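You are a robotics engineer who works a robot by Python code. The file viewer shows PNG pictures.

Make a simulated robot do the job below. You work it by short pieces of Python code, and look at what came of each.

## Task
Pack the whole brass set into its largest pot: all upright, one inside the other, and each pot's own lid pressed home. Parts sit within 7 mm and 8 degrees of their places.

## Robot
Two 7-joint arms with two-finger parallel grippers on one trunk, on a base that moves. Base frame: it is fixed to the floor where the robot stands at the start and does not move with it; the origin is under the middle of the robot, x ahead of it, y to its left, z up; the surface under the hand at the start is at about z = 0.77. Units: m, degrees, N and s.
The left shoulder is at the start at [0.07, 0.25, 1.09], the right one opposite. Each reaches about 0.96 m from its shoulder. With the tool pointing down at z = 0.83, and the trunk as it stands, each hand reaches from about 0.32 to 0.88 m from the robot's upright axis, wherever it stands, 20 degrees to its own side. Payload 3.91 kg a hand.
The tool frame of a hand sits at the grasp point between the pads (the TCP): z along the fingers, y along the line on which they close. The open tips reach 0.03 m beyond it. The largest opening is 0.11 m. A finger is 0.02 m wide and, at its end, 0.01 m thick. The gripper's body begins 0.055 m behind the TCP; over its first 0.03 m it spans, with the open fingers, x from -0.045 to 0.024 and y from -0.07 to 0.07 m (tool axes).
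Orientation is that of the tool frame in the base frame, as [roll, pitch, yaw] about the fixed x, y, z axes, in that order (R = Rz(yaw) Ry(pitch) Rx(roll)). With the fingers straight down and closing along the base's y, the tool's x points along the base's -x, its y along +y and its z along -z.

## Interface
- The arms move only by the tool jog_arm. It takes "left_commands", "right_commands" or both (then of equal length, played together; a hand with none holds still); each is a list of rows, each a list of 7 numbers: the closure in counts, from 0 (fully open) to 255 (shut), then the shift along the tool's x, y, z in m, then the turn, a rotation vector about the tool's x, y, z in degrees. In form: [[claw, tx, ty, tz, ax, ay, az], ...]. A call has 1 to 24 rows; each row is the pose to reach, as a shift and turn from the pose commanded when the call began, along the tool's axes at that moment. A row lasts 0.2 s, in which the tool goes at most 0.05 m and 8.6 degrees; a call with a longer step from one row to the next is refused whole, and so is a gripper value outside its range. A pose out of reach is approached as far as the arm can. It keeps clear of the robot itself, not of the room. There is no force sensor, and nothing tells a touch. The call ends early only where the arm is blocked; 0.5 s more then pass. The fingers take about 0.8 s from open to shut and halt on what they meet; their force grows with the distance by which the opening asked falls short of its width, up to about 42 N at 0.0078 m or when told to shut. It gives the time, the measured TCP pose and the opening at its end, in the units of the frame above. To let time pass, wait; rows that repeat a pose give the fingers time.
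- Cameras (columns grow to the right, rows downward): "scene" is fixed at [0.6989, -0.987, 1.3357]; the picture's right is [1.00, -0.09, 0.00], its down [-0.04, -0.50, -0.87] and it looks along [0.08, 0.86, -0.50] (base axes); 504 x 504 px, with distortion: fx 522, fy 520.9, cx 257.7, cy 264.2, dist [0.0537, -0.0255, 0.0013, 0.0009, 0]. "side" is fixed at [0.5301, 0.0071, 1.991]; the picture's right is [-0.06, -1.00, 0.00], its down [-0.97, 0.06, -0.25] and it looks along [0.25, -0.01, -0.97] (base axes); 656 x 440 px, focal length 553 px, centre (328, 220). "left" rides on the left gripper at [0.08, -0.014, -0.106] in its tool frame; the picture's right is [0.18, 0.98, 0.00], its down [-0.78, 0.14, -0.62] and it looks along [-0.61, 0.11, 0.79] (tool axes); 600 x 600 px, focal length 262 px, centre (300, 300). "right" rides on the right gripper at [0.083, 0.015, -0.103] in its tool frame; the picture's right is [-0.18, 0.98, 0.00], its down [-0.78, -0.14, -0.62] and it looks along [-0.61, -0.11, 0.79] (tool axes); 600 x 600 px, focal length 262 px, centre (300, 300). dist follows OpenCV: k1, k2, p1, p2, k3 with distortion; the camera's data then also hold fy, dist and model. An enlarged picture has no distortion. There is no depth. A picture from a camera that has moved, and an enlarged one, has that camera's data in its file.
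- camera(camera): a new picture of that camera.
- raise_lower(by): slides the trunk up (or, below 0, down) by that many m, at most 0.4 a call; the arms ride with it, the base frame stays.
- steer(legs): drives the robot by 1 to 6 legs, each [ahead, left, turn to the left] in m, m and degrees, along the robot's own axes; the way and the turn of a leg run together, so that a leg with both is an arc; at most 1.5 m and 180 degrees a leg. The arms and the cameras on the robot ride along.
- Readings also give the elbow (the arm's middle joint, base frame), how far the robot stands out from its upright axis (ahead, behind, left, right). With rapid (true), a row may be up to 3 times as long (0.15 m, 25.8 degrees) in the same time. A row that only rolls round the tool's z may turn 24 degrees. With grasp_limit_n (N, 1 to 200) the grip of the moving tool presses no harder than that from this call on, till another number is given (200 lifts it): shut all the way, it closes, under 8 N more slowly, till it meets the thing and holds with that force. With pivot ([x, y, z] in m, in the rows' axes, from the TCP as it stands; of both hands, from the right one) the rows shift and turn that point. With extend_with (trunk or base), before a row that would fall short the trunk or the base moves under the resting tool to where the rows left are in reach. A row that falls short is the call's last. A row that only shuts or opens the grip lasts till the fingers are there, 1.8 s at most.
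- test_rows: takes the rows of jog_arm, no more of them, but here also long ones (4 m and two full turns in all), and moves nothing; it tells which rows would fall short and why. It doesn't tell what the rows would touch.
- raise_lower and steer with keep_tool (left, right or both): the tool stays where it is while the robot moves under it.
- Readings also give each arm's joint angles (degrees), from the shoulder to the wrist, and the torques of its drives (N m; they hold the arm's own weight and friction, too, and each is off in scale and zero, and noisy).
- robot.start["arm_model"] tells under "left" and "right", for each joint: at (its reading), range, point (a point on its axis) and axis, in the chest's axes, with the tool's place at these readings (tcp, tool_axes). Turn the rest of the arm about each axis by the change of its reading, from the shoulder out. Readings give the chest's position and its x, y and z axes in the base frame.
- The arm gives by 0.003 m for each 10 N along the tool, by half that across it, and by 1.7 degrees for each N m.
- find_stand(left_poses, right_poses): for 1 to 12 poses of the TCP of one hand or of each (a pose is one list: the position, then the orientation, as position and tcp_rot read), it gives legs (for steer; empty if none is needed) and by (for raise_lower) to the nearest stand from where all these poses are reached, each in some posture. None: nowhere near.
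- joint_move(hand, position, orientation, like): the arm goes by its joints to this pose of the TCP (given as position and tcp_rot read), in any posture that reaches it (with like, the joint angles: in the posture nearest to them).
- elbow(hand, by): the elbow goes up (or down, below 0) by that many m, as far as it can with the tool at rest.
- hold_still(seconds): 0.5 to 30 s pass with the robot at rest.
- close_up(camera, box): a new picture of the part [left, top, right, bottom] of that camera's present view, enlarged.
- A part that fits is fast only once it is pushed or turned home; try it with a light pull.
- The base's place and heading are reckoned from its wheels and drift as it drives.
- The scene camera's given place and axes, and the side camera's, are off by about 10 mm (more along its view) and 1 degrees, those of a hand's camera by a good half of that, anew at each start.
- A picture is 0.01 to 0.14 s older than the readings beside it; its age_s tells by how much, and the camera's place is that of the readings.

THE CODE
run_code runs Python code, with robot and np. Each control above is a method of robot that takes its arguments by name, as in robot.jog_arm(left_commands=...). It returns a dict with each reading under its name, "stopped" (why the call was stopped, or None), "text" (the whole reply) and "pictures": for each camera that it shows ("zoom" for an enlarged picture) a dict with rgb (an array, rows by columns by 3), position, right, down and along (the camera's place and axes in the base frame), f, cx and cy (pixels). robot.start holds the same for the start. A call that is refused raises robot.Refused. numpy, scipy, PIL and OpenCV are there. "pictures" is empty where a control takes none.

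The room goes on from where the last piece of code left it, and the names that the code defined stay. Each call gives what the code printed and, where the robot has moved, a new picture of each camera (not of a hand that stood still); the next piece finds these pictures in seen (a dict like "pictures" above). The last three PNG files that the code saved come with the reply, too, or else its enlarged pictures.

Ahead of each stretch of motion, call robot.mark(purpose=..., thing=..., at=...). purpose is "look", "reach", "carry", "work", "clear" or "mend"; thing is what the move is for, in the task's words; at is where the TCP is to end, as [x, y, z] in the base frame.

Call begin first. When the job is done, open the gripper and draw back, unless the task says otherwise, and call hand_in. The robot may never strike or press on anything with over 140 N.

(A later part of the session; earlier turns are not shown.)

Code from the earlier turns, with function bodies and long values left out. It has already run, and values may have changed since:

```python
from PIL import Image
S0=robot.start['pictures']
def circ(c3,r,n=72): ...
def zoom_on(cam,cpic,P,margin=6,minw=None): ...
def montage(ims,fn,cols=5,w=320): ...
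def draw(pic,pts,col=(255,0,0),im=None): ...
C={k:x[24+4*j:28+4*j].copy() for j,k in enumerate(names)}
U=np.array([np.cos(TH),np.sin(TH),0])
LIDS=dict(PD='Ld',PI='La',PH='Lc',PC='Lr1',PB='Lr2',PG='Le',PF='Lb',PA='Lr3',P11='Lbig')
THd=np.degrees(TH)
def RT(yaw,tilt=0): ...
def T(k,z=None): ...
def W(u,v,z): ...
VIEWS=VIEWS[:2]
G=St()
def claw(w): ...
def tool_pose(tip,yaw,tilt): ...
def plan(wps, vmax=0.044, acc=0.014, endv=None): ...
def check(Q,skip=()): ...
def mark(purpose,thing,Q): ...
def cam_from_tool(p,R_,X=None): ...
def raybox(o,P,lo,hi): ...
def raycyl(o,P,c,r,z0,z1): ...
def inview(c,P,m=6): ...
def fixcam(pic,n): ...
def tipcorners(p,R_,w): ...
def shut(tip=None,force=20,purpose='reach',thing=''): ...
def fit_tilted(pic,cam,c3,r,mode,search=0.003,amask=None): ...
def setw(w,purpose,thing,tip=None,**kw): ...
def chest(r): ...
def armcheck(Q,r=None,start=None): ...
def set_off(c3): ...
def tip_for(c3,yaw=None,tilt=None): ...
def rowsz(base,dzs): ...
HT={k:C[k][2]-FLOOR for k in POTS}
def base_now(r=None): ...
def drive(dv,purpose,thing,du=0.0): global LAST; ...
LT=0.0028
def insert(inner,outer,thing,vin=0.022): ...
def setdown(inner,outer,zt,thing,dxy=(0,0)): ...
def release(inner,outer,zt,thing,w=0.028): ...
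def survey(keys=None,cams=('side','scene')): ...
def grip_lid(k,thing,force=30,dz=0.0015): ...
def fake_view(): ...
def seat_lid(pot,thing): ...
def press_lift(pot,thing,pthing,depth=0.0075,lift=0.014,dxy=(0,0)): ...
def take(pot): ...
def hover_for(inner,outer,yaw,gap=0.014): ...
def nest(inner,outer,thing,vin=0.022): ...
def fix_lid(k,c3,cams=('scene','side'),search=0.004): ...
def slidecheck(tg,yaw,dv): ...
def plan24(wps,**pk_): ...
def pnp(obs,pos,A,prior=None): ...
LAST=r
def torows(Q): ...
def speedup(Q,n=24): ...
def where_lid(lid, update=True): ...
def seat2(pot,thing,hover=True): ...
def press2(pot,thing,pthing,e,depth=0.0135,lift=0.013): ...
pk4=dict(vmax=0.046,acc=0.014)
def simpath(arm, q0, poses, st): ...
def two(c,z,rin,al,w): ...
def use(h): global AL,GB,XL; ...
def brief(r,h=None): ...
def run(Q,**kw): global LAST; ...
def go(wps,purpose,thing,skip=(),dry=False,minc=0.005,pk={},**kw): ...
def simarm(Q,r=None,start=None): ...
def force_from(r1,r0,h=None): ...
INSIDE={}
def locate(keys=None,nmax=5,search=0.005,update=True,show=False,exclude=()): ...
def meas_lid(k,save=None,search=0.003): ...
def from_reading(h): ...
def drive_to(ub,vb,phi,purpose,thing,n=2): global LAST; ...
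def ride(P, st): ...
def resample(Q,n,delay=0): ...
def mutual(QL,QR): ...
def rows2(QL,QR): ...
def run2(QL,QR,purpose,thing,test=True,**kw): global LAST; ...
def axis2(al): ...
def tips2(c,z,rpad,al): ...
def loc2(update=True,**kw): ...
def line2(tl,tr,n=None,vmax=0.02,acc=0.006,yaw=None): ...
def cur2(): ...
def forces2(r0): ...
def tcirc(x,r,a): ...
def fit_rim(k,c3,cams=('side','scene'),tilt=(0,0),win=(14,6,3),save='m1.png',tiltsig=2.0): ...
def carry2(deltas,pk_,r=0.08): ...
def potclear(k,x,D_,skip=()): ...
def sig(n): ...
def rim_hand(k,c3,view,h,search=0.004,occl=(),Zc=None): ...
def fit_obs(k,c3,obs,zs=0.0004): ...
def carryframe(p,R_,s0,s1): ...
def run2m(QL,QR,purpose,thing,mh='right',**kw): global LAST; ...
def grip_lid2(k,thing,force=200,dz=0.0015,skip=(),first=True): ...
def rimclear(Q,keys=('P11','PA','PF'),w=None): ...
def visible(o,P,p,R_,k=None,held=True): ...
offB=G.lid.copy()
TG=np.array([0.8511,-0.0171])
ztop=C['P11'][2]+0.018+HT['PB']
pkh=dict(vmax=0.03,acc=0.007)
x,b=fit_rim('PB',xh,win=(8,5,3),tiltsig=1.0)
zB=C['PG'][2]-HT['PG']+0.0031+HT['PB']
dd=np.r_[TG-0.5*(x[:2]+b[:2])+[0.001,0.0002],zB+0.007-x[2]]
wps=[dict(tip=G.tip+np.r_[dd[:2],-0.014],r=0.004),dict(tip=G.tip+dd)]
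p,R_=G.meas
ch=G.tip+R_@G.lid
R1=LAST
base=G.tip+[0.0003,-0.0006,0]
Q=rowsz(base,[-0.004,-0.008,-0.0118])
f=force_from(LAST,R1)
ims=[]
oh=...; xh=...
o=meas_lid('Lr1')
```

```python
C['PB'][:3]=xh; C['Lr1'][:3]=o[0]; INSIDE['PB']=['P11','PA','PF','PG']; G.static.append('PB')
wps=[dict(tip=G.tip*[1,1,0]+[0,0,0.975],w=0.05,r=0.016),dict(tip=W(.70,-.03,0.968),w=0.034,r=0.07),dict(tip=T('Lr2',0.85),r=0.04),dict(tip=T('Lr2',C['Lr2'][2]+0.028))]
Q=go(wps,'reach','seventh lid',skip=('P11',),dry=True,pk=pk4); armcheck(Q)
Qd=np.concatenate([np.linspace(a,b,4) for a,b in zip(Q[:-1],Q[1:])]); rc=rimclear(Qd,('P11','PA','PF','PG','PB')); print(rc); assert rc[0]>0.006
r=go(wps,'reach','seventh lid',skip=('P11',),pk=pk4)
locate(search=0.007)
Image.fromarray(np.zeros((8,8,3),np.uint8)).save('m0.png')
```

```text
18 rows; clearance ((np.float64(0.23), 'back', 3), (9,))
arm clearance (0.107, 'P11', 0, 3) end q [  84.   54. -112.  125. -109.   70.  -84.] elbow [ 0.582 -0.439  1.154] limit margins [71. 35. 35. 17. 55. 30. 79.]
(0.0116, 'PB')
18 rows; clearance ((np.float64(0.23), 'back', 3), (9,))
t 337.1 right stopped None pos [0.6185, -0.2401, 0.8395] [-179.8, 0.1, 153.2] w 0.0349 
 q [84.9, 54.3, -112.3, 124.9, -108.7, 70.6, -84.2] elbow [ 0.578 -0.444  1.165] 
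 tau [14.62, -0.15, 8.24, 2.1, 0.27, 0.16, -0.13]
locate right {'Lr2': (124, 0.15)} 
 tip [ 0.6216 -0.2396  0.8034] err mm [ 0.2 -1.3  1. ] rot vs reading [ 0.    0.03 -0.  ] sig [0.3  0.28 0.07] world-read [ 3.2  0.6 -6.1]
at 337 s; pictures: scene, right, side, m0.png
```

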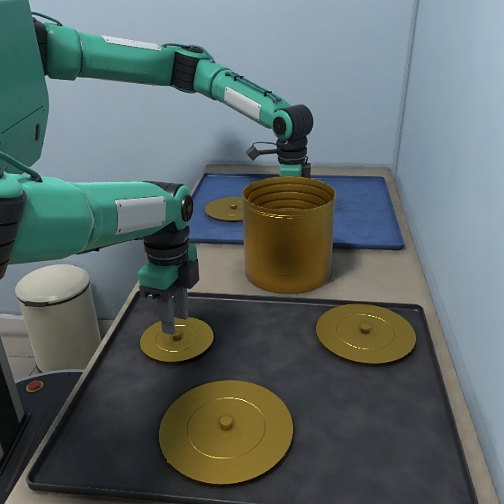

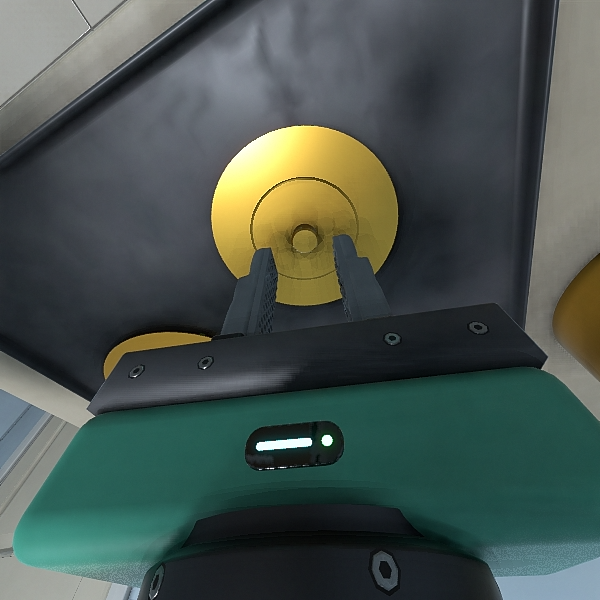

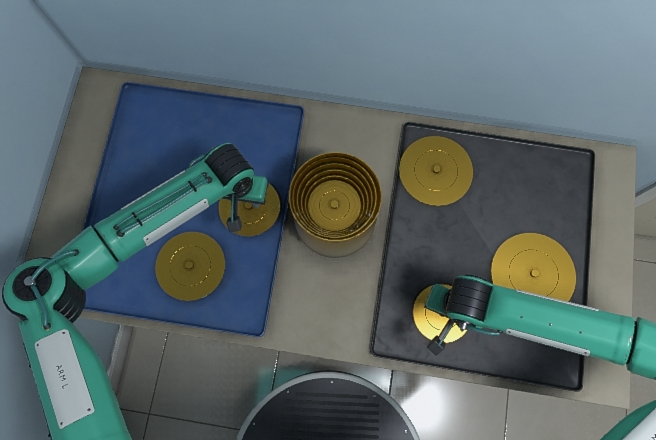

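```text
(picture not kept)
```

```python
o=grip_lid2('Lr2','seventh lid',first=False)
zh=C['PG'][2]+0.016
wps=[dict(tip=G.tip*[1,1,0]+[0,0,0.985]+0.02*U,r=0.10),dict(tip=tip_for(T('PB',0.980)),r=0.018),dict(tip=tip_for(T('PB',zh)),v=0.022)]
Q=go(wps,'carry','seventh lid',skip=('P11',),dry=True,pk=pk4); armcheck(Q)
def lidclear(Q,lid,keys):
    Qd=np.concatenate([np.linspace(a,b,5) for a,b in zip(np.r_[[np.r_[G.tip,G.yaw,G.tilt,G.w]],Q[:-1]],Q)]); m=(9,)
    for i,q in enumerate(Qd):
        c=q[:3]+RT(q[3]+THd,q[4])@G.lid; P=circ(c-[0,0,0.007],C[lid][3],72)
        for k in keys:
            d=np.hypot(np.abs(np.linalg.norm(P[:,:2]-C[k][:2],axis=1)-C[k][3])-0.00125,np.maximum(P[:,2]-C[k][2],0)).min()
            if d<m[0]: m=(round(float(d),4),k,i//5)
    return m
print(lidclear(Q,'Lr2',('P11',)),lidclear(Q,'Lr2',('PA','PF','PG')))
```

```text
3 rows; clearance ((np.float64(0.1525), 'P11', 2), (9,))
t 338.0 right stopped None pos [0.619, -0.2394, 0.8131] [-179.7, 0.0, 153.2] w 0.0349 
 q [81.9, 53.2, -113.2, 122.8, -111.7, 68.6, -83.9] elbow [ 0.58  -0.436  1.147] 
 tau [14.04, 1.37, 7.98, 2.71, 0.11, -0.05, -0.11]
locate right {'Lr2': (106, 0.16)} 
 tip [ 0.6219 -0.2391  0.7758] err mm [ 0.4 -0.8 -0. ] rot vs reading [ 0.01 -0.   -0.  ] sig [0.25 0.25 0.08] world-read [ 2.9  0.4 -7.3]
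grip err [ 0.43033111 -0.80444975 -0.00781576]
t 338.6 right stopped None pos [0.6193, -0.2384, 0.8136] [-179.7, 0.0, 153.2] w 0.0159 
 q [81.9, 53.1, -113.1, 122.9, -111.6, 68.6, -83.8] elbow [ 0.58  -0.436  1.147] 
 tau [15.12, 0.22, 8.06, 1.56, 0.4, 0.23, -0.13]
nothing seen
lid Lr2 [ 0.6219 -0.2391  0.7742] tilt [-0.04  0.08] 123 of 123 in tool mm [-0.04  0.04  1.65]
17 rows; clearance ((np.float64(0.2298), 'back', 15), (np.float64(0.224), 'back', 17))
arm clearance (0.143, 'P11', 16, 3) end q [  93.   12. -101.   79.  -86.   81.  -93.] elbow [ 0.705 -0.177  1.196] limit margins [69. 35. 34. 16. 53. 30. 79.]
(0.0255, 'P11', 14) (0.0099, 'PG', 16)
at 339 s; pictures: scene, right, side, m1.png
```

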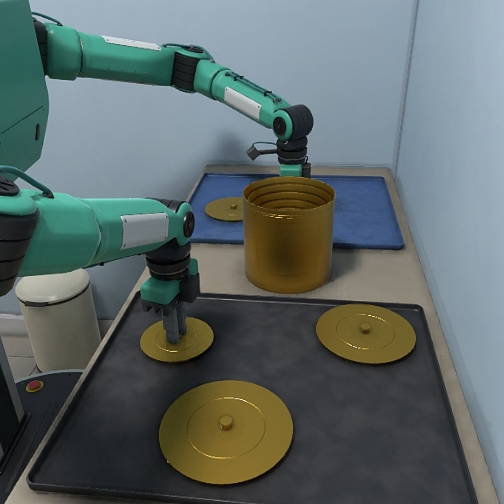

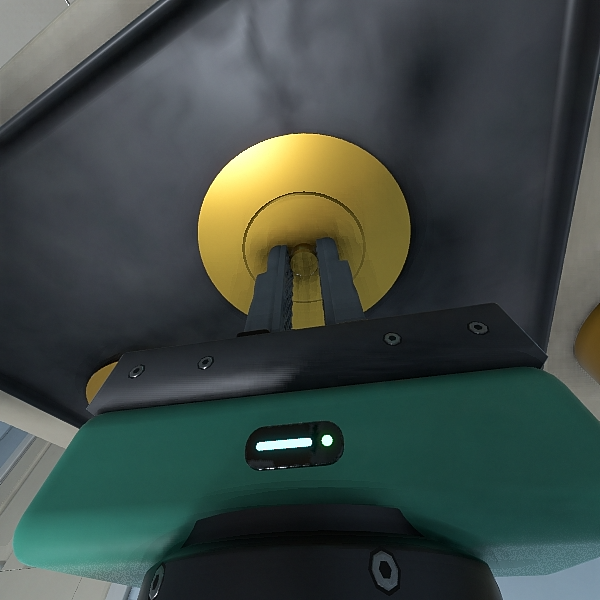

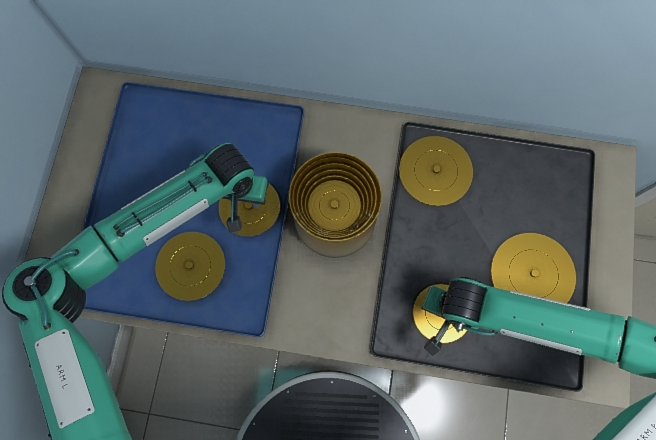

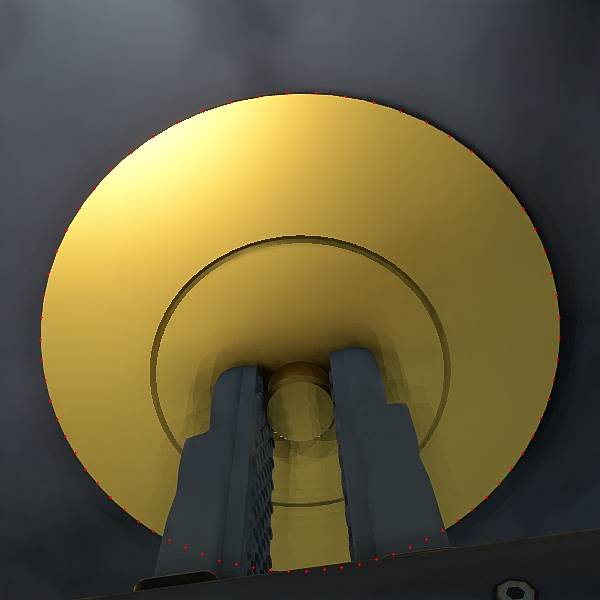

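```python
r=go(wps,'carry','seventh lid',skip=('P11',),pk=pk4)
def lid_in_stack(lid,pot,update=True,search=0.005):
    hd=G.held; G.held=(C[lid][3]-0.002,0.003); locate(update=update,search=search,exclude=(pot,),show=True)
    if max(abs(G.err))>0.002 and update: locate(update=True,search=0.002,exclude=(pot,),show=True)
    G.held=hd; o=meas_lid(lid,'m0.png',search=0.0015); e=o[0]-T(pot,C[pot][2]+LT); print('lid - seat mm',np.round(e*1000,2)); return o,e
o,e=lid_in_stack('Lr2','PB')
```

```text
17 rows; clearance ((np.float64(0.2298), 'back', 15), (np.float64(0.224), 'back', 17))
t 343.1 right stopped None pos [0.8461, -0.0163, 0.9533] [-179.7, 0.1, 153.3] w 0.0159 
 q [92.7, 12.4, -101.1, 79.1, -85.7, 80.3, -92.7] elbow [ 0.695 -0.18   1.209] 
 tau [24.96, -0.35, 9.94, -2.34, 0.29, 0.05, -0.11]
locate right {'P11': (77, 0.47), 'PA': (91, 0.36), 'PF': (101, 0.3), 'PG': (62, 0.24), 'Lbig': (67, 0.21)} 
 tip [ 0.8495 -0.0164  0.916 ] err mm [-1.6  0.1 -1.5] rot vs reading [ 0.14 -0.01  0.15] sig [0.04 0.09 0.04] world-read [ 3.4 -0.  -7.3]
lid Lr2 [ 0.8496 -0.0165  0.9142] tilt [-0.11 -0.01] 118 of 123 in tool mm [-0.13  0.02  1.76]
lid - seat mm [-1.49  0.09 26.89]
at 343 s; pictures: scene, right, side, m1.png, m0.png
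```

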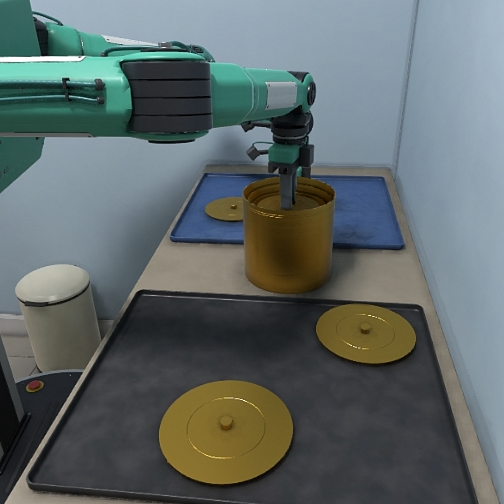

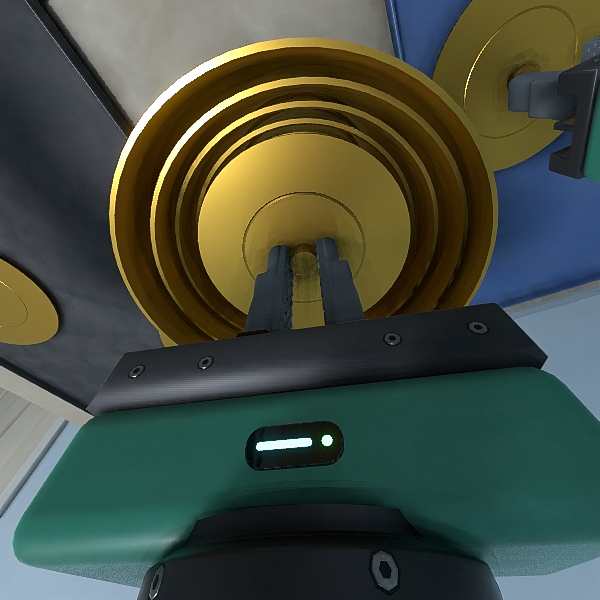

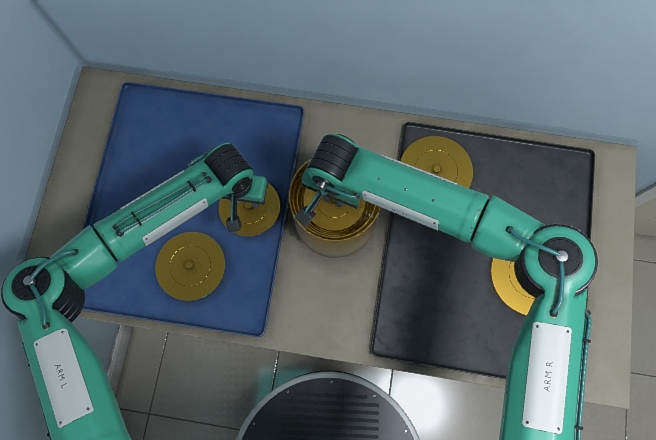

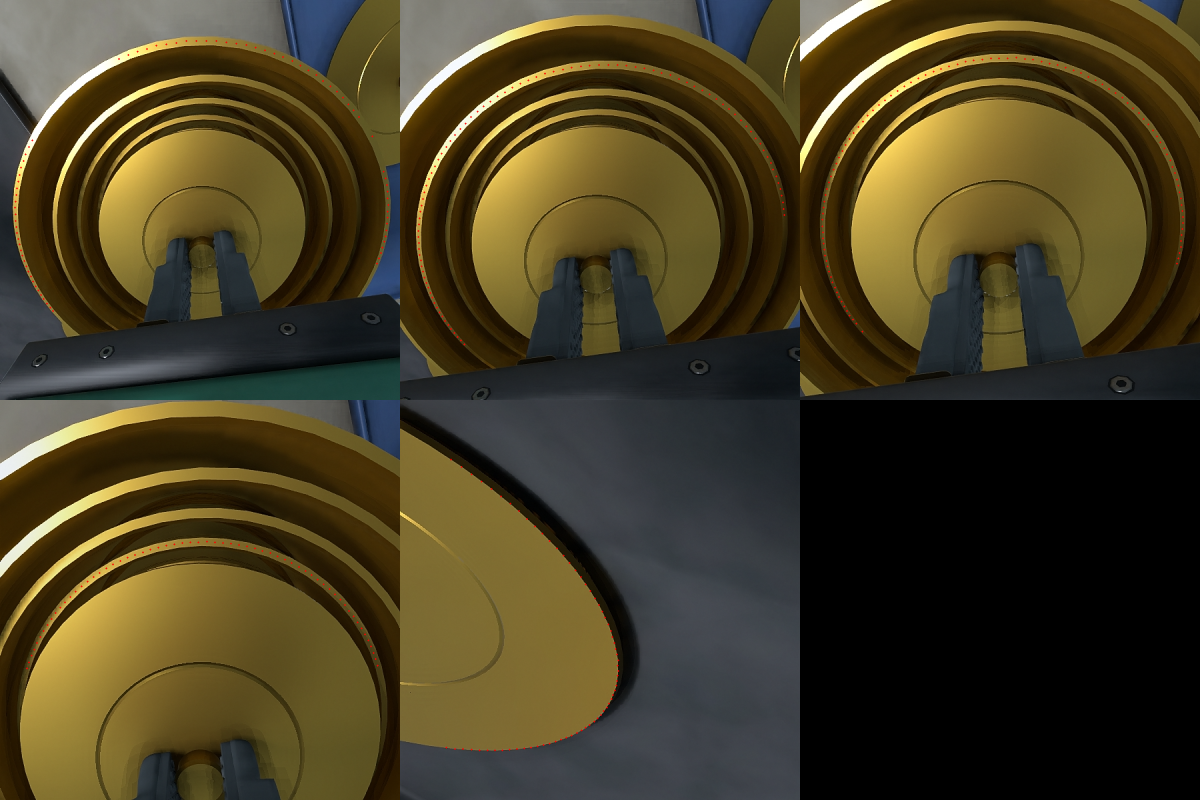

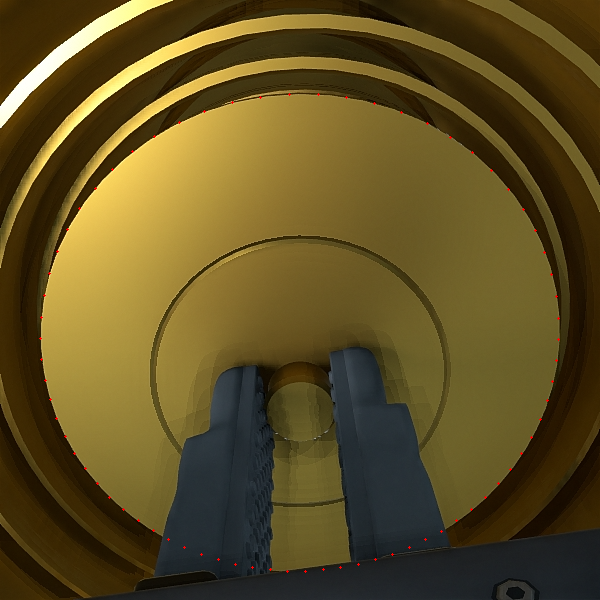

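```python
def seat3(pot,thing,bias=(0,0)):
    lid=LIDS[pot]; zt=C[pot][2]+LT; b=np.r_[bias,0]; zc=(G.tip+G.meas[1]@G.lid)[2]; zm=max(zt+0.008,zc-0.007)
    r=go([dict(tip=tip_for(T(pot,zm)+b),r=0.002,v=0.010),dict(tip=tip_for(T(pot,zt+0.0005)+b),v=0.009)],'carry',thing,skip=('P11',),pk=dict(acc=0.006))
    return lid_in_stack(lid,pot,update=False,search=0.003)
set_off(o[0]); R0=LAST
o,e=seat3('PB','seventh lid'); print(force_from(LAST,R0))
```

```text
4 rows; clearance ((np.float64(0.2299), 'back', 2), (np.float64(0.2241), 'back', 4))
t 344.3 right stopped None pos [0.8463, -0.0154, 0.9276] [-179.8, 0.1, 153.3] w 0.0159 
 q [90.7, 11.9, -102.1, 78.2, -87.2, 78.5, -92.8] elbow [ 0.695 -0.175  1.193] 
 tau [23.4, -1.08, 9.11, -0.93, 0.33, 0.05, -0.1]
locate right {'P11': (63, 0.61), 'PA': (74, 0.33), 'PF': (92, 0.44), 'PG': (109, 0.56), 'Lbig': (53, 0.19)} 
 tip [ 0.8506 -0.0154  0.8908] err mm [-0.3  1.1  1.2] rot vs reading [0.06 0.01 0.11] sig [0.03 0.08 0.03] world-read [ 4.3  0.1 -6.8]
lid Lr2 [ 0.8508 -0.0155  0.889 ] tilt [-0.14  0.02] 123 of 123 in tool mm [-0.14  0.03  1.81]
lid - seat mm [-0.32  1.09  1.66]
[-1.2  0.4 -2.4]
at 344 s; pictures: scene, right, side, m1.png, m0.png
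```

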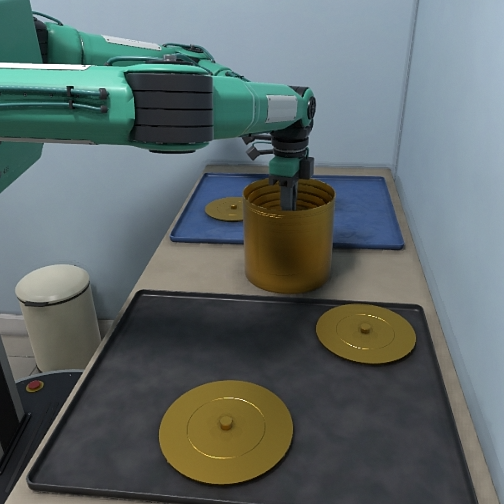

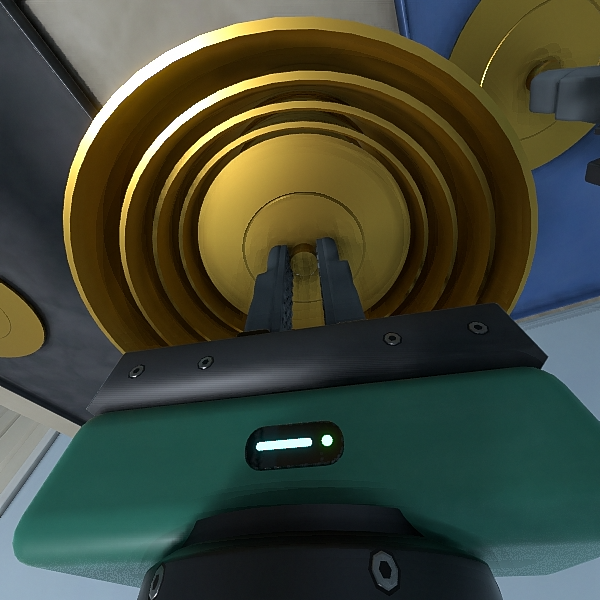

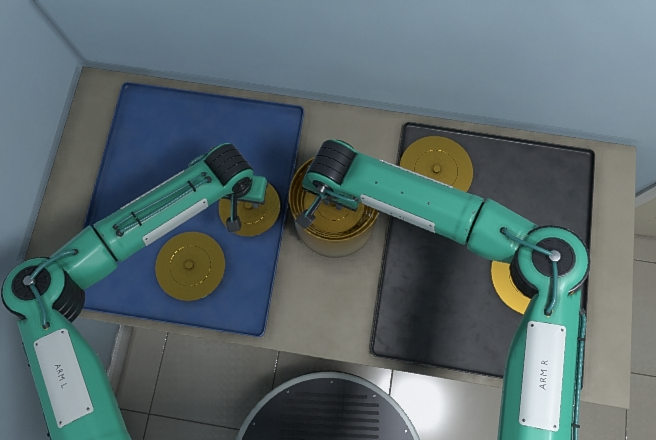

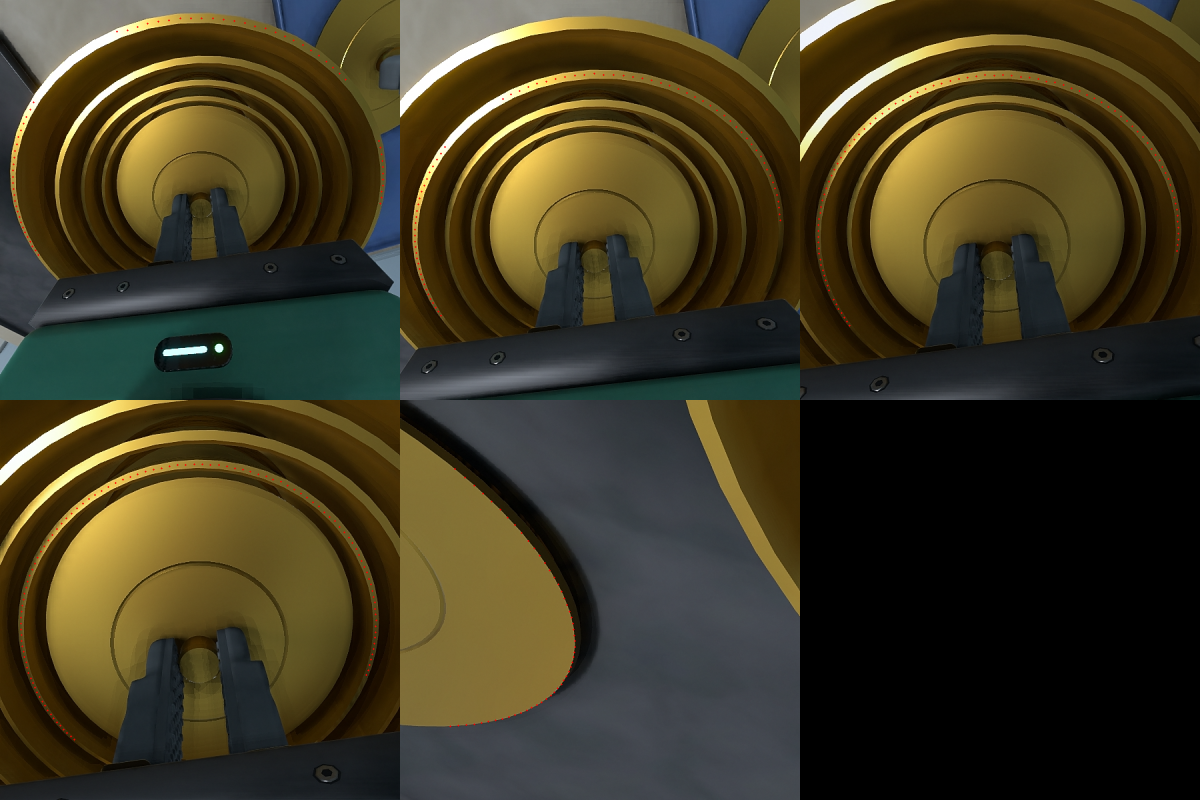

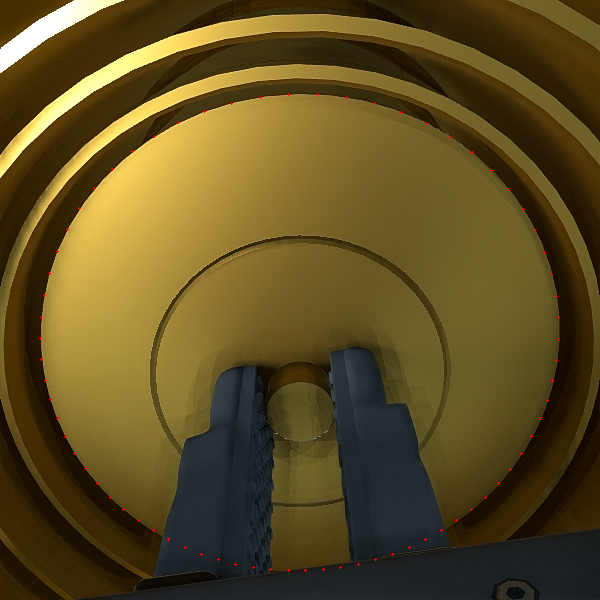

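```python
def press3(pot,thing,e,depth=0.020,pull=0.0032,keep=(0,0)):
    global R0,RP
    lid=LIDS[pot]; R0=LAST; lid0=G.lid.copy()
    seat=G.tip-np.r_[e[:2]-np.array(keep),e[2]]; act=G.tip+G.err-np.r_[e[:2]-np.array(keep),e[2]]
    Q=rowsz(seat,[-0.001,-0.45*depth,-0.8*depth,-depth]); mark('work',thing,Q); r=run(Q); RP=LAST
    f=force_from(LAST,R0); print('PRESS force',f); tc=G.tip.copy()
    G.tip=act-[0,0,0.001]; G.lid=lid0*[1,1,0.4]; o,e1=lid_in_stack(lid,pot,update=False,search=0.003); set_off(o[0]); G.tip=tc
    if r['stopped'] or f[2]>-25: print('CHECK'); return seat,act
    sl=np.array([0,0,G.lid[2]-lid0[2]]); seat=seat+sl; act=act+sl
    Q=rowsz(seat,[-0.4*depth,0.0,pull]); mark('work',thing,Q); r=run(Q); tc=G.tip.copy()
    print('PULL force',force_from(LAST,R0))
    G.tip=act.copy(); o,e2=lid_in_stack(lid,pot,update=False,search=0.003); G.tip=tc
    return seat,act
seat,act=press3('PB','seventh lid',e)
```

```text
t 345.2 right stopped None pos [0.847, -0.0148, 0.9245] [-180.0, 0.3, 153.2] w 0.0159 
 q [90.1, 11.6, -102.1, 77.1, -87.6, 78.2, -93.5] elbow [ 0.698 -0.173  1.188] 
 tau [3.71, -3.0, -2.39, -1.1, -0.05, -0.88, -0.22]
PRESS force [  3.2   4.1 -35.4]
locate right {'P11': (60, 0.75), 'PA': (73, 0.41), 'PF': (92, 0.45), 'PG': (106, 0.61), 'Lbig': (51, 0.23)} 
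 tip [ 0.8512 -0.0159  0.8877] err mm [ 0.2  0.6 -0.5] rot vs reading [ 0.08 -0.02  0.25] sig [0.04 0.09 0.03] world-read [ 4.  -1.  -6.8]
lid Lr2 [ 0.8512 -0.0159  0.8872] tilt [-0.04  0.07] 123 of 123 in tool mm [-0.09  0.01  0.49]
lid - seat mm [ 0.14  0.65 -0.14]
t 346.0 right stopped None pos [0.847, -0.0147, 0.9252] [-179.8, 0.0, 153.2] w 0.0159 
 q [90.5, 12.0, -102.0, 78.1, -87.4, 78.5, -93.0] elbow [ 0.697 -0.175  1.192] 
 tau [27.27, -1.69, 11.38, -2.97, 0.29, 0.0, -0.04]
PULL force [1.4 0.2 6. ]
locate right {'P11': (59, 0.83), 'PA': (71, 0.41), 'PF': (93, 0.5), 'PG': (106, 0.65), 'Lbig': (51, 0.3)} 
 tip [ 0.8514 -0.0162  0.8881] err mm [0.4 0.3 0.2] rot vs reading [ 0.1  -0.03  0.3 ] sig [0.04 0.11 0.04] world-read [ 4.4 -1.5 -7.1]
lid Lr2 [ 0.8515 -0.0163  0.8877] tilt [0.21 0.05] 123 of 123 in tool mm [-0.09  0.02  0.46]
lid - seat mm [0.36 0.3  0.32]
at 346 s; pictures: scene, side, m1.png, m0.png
```

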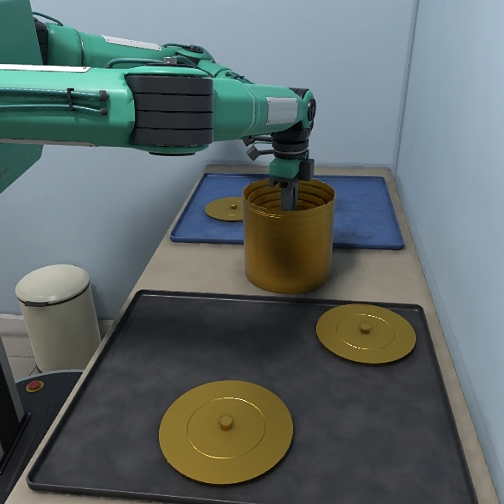

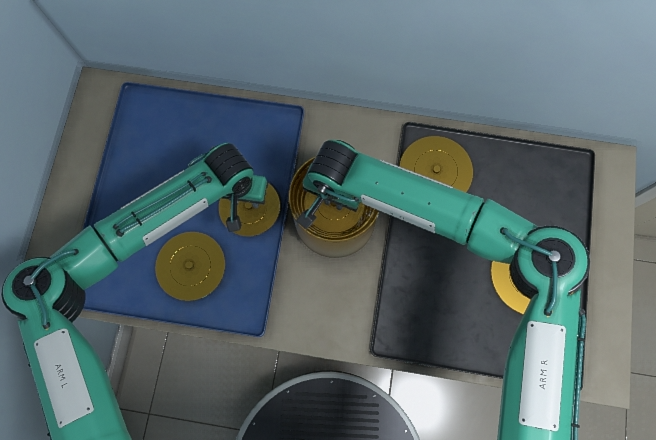

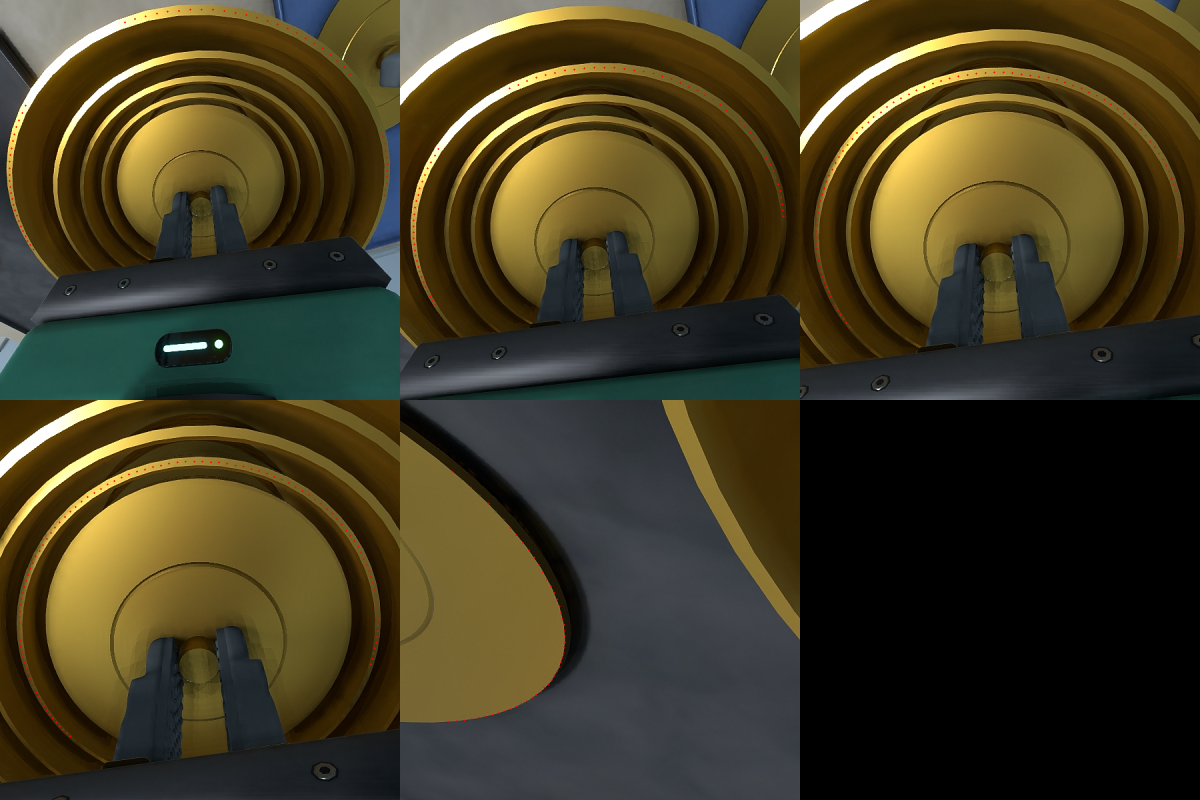

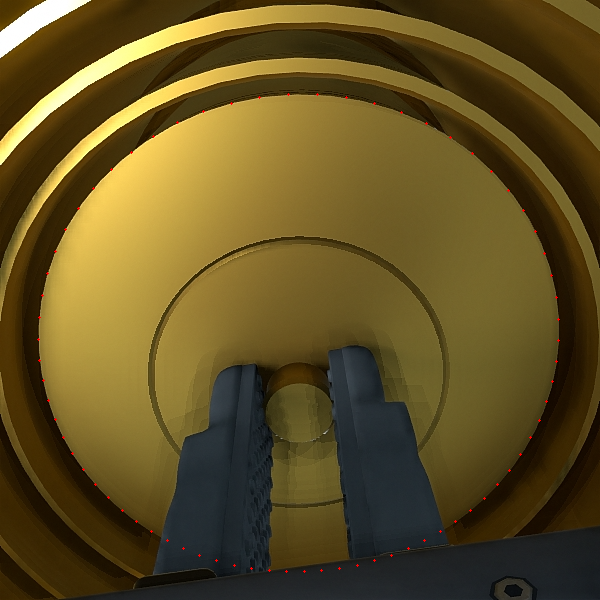

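```python
r=setw(0.034,'clear','seventh lid'); G.held=None; G.tip=act+[0,0,0.0032]; G.static.remove('PB')
locate(update=True,search=0.003); set_off(T('PB',C['PB'][2]+LT)); o=meas_lid('Lr2',search=0.0015); print('final',(o[0]-T('PB',C['PB'][2]+LT))*1000); C['Lr2'][:3]=o[0]
wps=[dict(tip=G.tip*[1,1,0]+[0,0,0.975],r=0.02),dict(tip=T('Lr3',0.965),yaw=160,r=0.08),dict(tip=T('Lr3',C['Lr3'][2]+0.033))]
Q=go(wps,'reach','tenth lid',skip=('P11',),dry=True,pk=pk4); armcheck(Q)
Qd=np.concatenate([np.linspace(a,b,4) for a,b in zip(Q[:-1],Q[1:])]); rc=rimclear(Qd,('P11','PA','PF','PG')); print(rc); assert rc[0]>0.012
r=go(wps,'reach','tenth lid',skip=('P11',),pk=pk4)
locate(search=0.007)
z=zoom_on('side',fixcam(S0['side'],'side'),circ(C['P11'][:3],0.1)); Image.fromarray(z['rgb']).save('m1.png')
```

```text
t 346.8 right stopped None pos [0.8472, -0.0155, 0.9286] [-179.7, 0.0, 153.2] w 0.0339 
 q [90.6, 11.9, -101.9, 77.9, -87.2, 78.8, -93.1] elbow [ 0.699 -0.176  1.193] 
 tau [22.83, -1.79, 9.52, -1.66, 0.11, 0.1, -0.19]
locate right {'P11': (63, 0.84), 'PA': (71, 0.41), 'PF': (95, 0.45), 'PG': (104, 0.6), 'Lbig': (54, 0.28)} 
 tip [ 0.852  -0.0164  0.8915] err mm [1.1 0.2 0.5] rot vs reading [0.06 0.01 0.25] sig [0.04 0.1  0.04] world-read [ 4.9 -0.7 -7.1]
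lid Lr2 [ 0.8515 -0.0162  0.8875] tilt [-0.15 -0.07] 110 of 110 in tool mm [ 0.57 -0.06  4.07]
final [0.39047268 0.39369735 0.13453595]
16 rows; clearance ((np.float64(0.0818), 'back', 13), (9,))
arm clearance (0.09, 'back', 15, 3) end q [  83.   23. -102.   54.  -87.   74. -123.] elbow [ 0.689 -0.252  1.13 ] limit margins [73. 35. 45. 52. 77. 30. 49.]
(0.0256, 'P11')
16 rows; clearance ((np.float64(0.0818), 'back', 13), (9,))
t 351.0 right stopped None pos [0.9449, -0.2577, 0.8431] [-179.6, 0.0, 147.9] w 0.0339 
 q [83.3, 23.1, -103.6, 54.4, -85.8, 73.3, -122.1] elbow [ 0.684 -0.254  1.142] 
 tau [25.78, -0.53, 7.15, -2.64, 0.12, 0.1, -0.01]
locate right {'Lr3': (118, 0.19)} 
 tip [ 0.9494 -0.2583  0.8055] err mm [-0.6  0.8 -1.8] rot vs reading [0.03 0.03 0.  ] sig [0.28 0.37 0.1 ] world-read [ 4.7 -0.5 -7.6]
at 351 s; pictures: scene, right, side, m1.png
```

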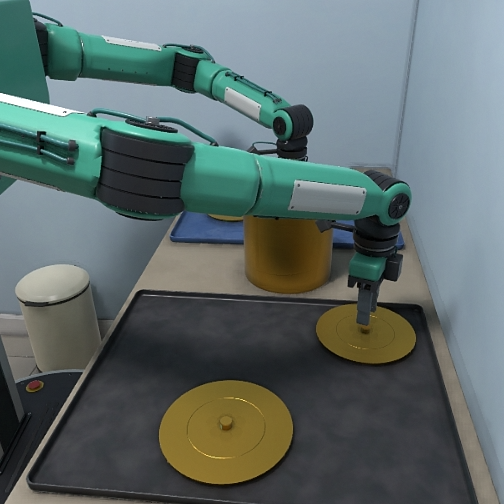

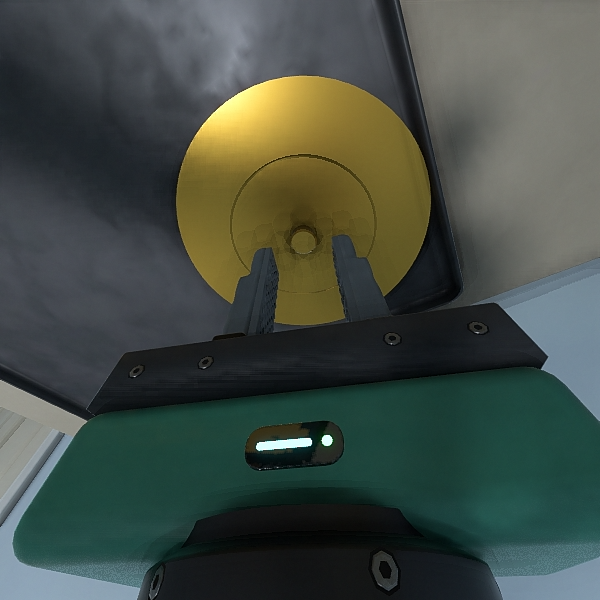

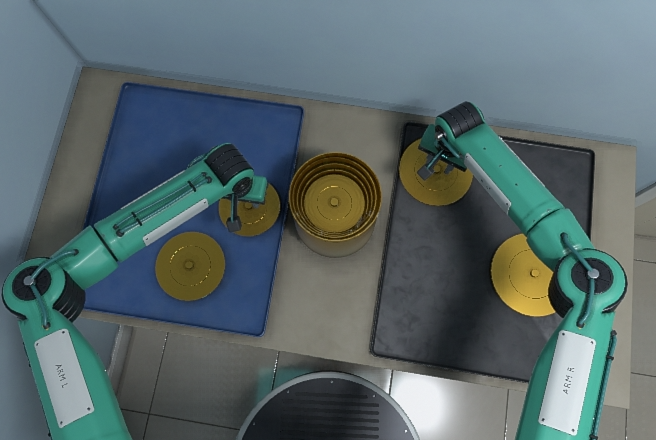

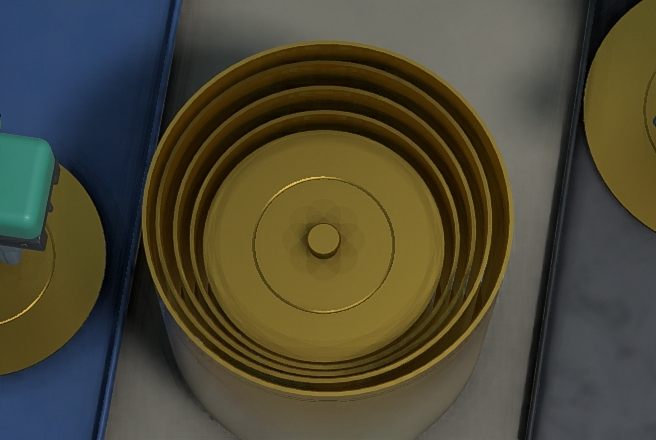

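```python
use('left')
o=grip_lid2('Le','eighth lid',first=True)
zh=C['PF'][2]+0.017
wps=[dict(tip=G.tip*[1,1,0]+[0,0,0.985],r=0.04),dict(tip=tip_for(T('PG',0.980)),r=0.018),dict(tip=tip_for(T('PG',zh)),v=0.022)]
Q=go(wps,'carry','eighth lid',skip=('P11',),dry=True,pk=pk4); armcheck(Q)
print(lidclear(Q,'Le',('P11',)),lidclear(Q,'Le',('PA','PF')))
```

```text
locate left {'Le': (132, 0.26), 'Lb': (53, 0.24)} 
 tip [0.8874 0.1776 0.8108] err mm [ 0.2  0.8 -0.3] rot vs reading [ 0.03  0.13 -0.05] sig [0.17 0.26 0.1 ] world-read [ 4.9 -0.5 -5.9]
4 rows; clearance ((np.float64(0.0381), 'P11', 4), (9,))
t 352.3 left stopped None pos [0.8831, 0.1786, 0.8125] [-179.9, -0.2, 168.1] w 0.035 
 q [73.6, 34.4, -92.0, 81.1, 78.1, -76.8, 42.0] elbow [0.542 0.585 1.094] 
 tau [23.66, 3.09, 7.87, 1.31, -0.12, -0.08, -0.08]
locate left {'Le': (118, 0.21), 'Lb': (41, 0.34)} 
 tip [0.888  0.1772 0.7756] err mm [ 0.  -0.2 -0.5] rot vs reading [ 0.05  0.15 -0.06] sig [0.15 0.16 0.06] world-read [ 5.1 -1.4 -6.9]
grip err [ 0.00703964 -0.24098494 -0.47862328]
t 352.8 left stopped None pos [0.883, 0.1788, 0.8122] [-179.9, -0.3, 168.1] w 0.016 
 q [73.6, 34.4, -92.0, 81.0, 78.2, -76.8, 41.9] elbow [0.539 0.583 1.094] 
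 tau [24.76, 1.85, 8.38, 1.54, 0.05, -0.12, -0.1]
locate left {'Lb': (41, 0.36)} 
 tip [0.888  0.1775 0.7752] err mm [ 0.1  0.4 -0.3] rot vs reading [ 0.01  0.   -0.  ] sig [0.22 0.41 0.42] world-read [ 5.2 -1.2 -7. ]
lid Le [0.8882 0.1774 0.7745] tilt [-0.02 -0.01] 133 of 133 in tool mm [-0.2  -0.11  0.73]
16 rows; clearance ((np.float64(0.2296), 'back', 14), (np.float64(0.2162), 'back', 14))
arm clearance (0.071, 'P11', 0, 3) end q [ 86.  15. -88.  80.  86. -90.  59.] elbow [0.626 0.47  1.153] limit margins [ 81.  38.  55.  56.  75.  21. 113.]
(0.0179, 'P11', 15) (0.0104, 'PA', 15)
at 353 s; pictures: scene, left, side, m1.png
```

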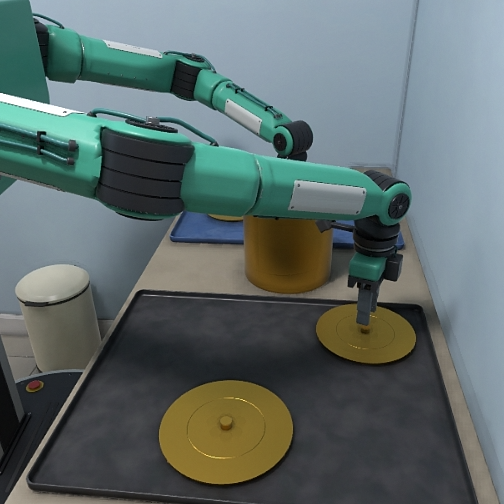

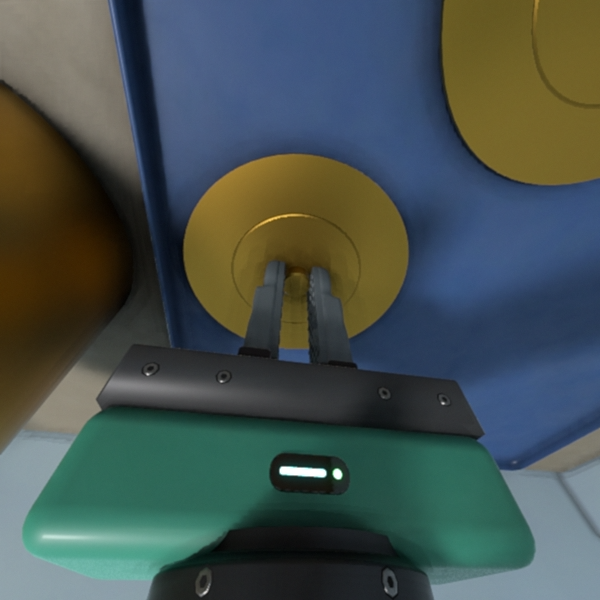

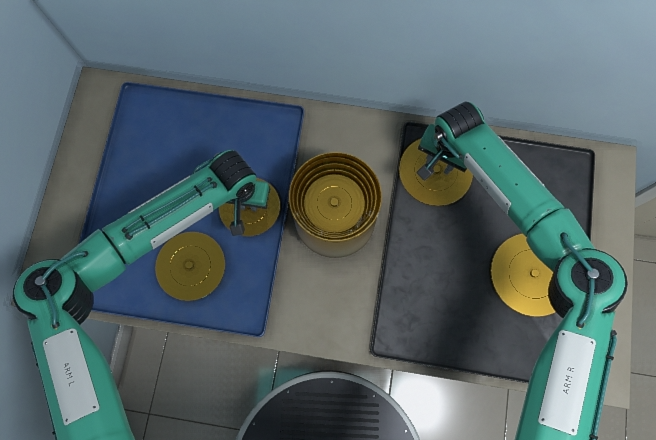

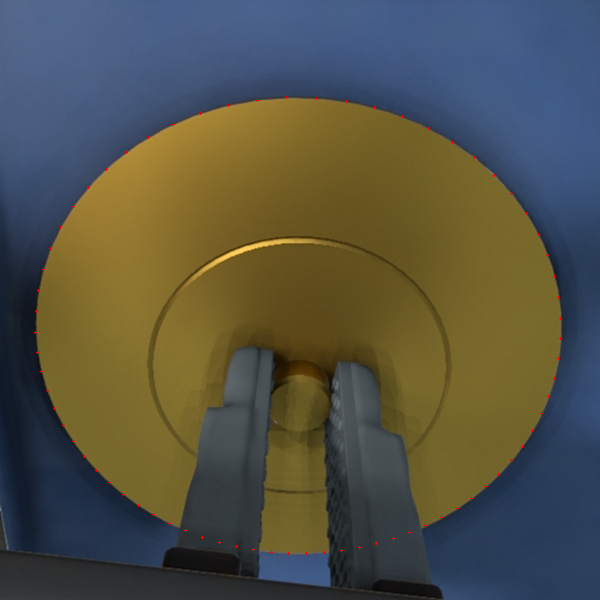

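```python
r=go(wps,'carry','eighth lid',skip=('P11',),pk=pk4)
o,e=lid_in_stack('Le','PG')
```

```text
16 rows; clearance ((np.float64(0.2296), 'back', 14), (np.float64(0.2162), 'back', 14))
t 357.2 left stopped None pos [0.845, -0.0161, 0.9692] [-179.9, -0.3, 168.1] w 0.0159 
 q [85.2, 15.3, -87.9, 80.5, 85.3, -90.0, 58.8] elbow [0.615 0.47  1.166] 
 tau [25.63, -0.73, 9.1, 0.36, -0.06, -0.09, -0.18]
locate left {'P11': (121, 0.66), 'PA': (107, 0.37), 'PF': (60, 0.63), 'Lr3': (89, 0.27), 'Lb': (40, 0.2)} 
 tip [ 0.8518 -0.0167  0.9331] err mm [ 0.5 -0.1  0.4] rot vs reading [ 0.05 -0.13 -0.03] sig [0.04 0.06 0.03] world-read [ 6.9 -0.6 -6.1]
lid Le [ 0.852  -0.0168  0.9324] tilt [-0.22 -0.1 ] 132 of 133 in tool mm [-0.23 -0.12  0.71]
lid - seat mm [ 0.54 -0.15 29.72]
at 357 s; pictures: scene, left, side, m1.png, m0.png
```

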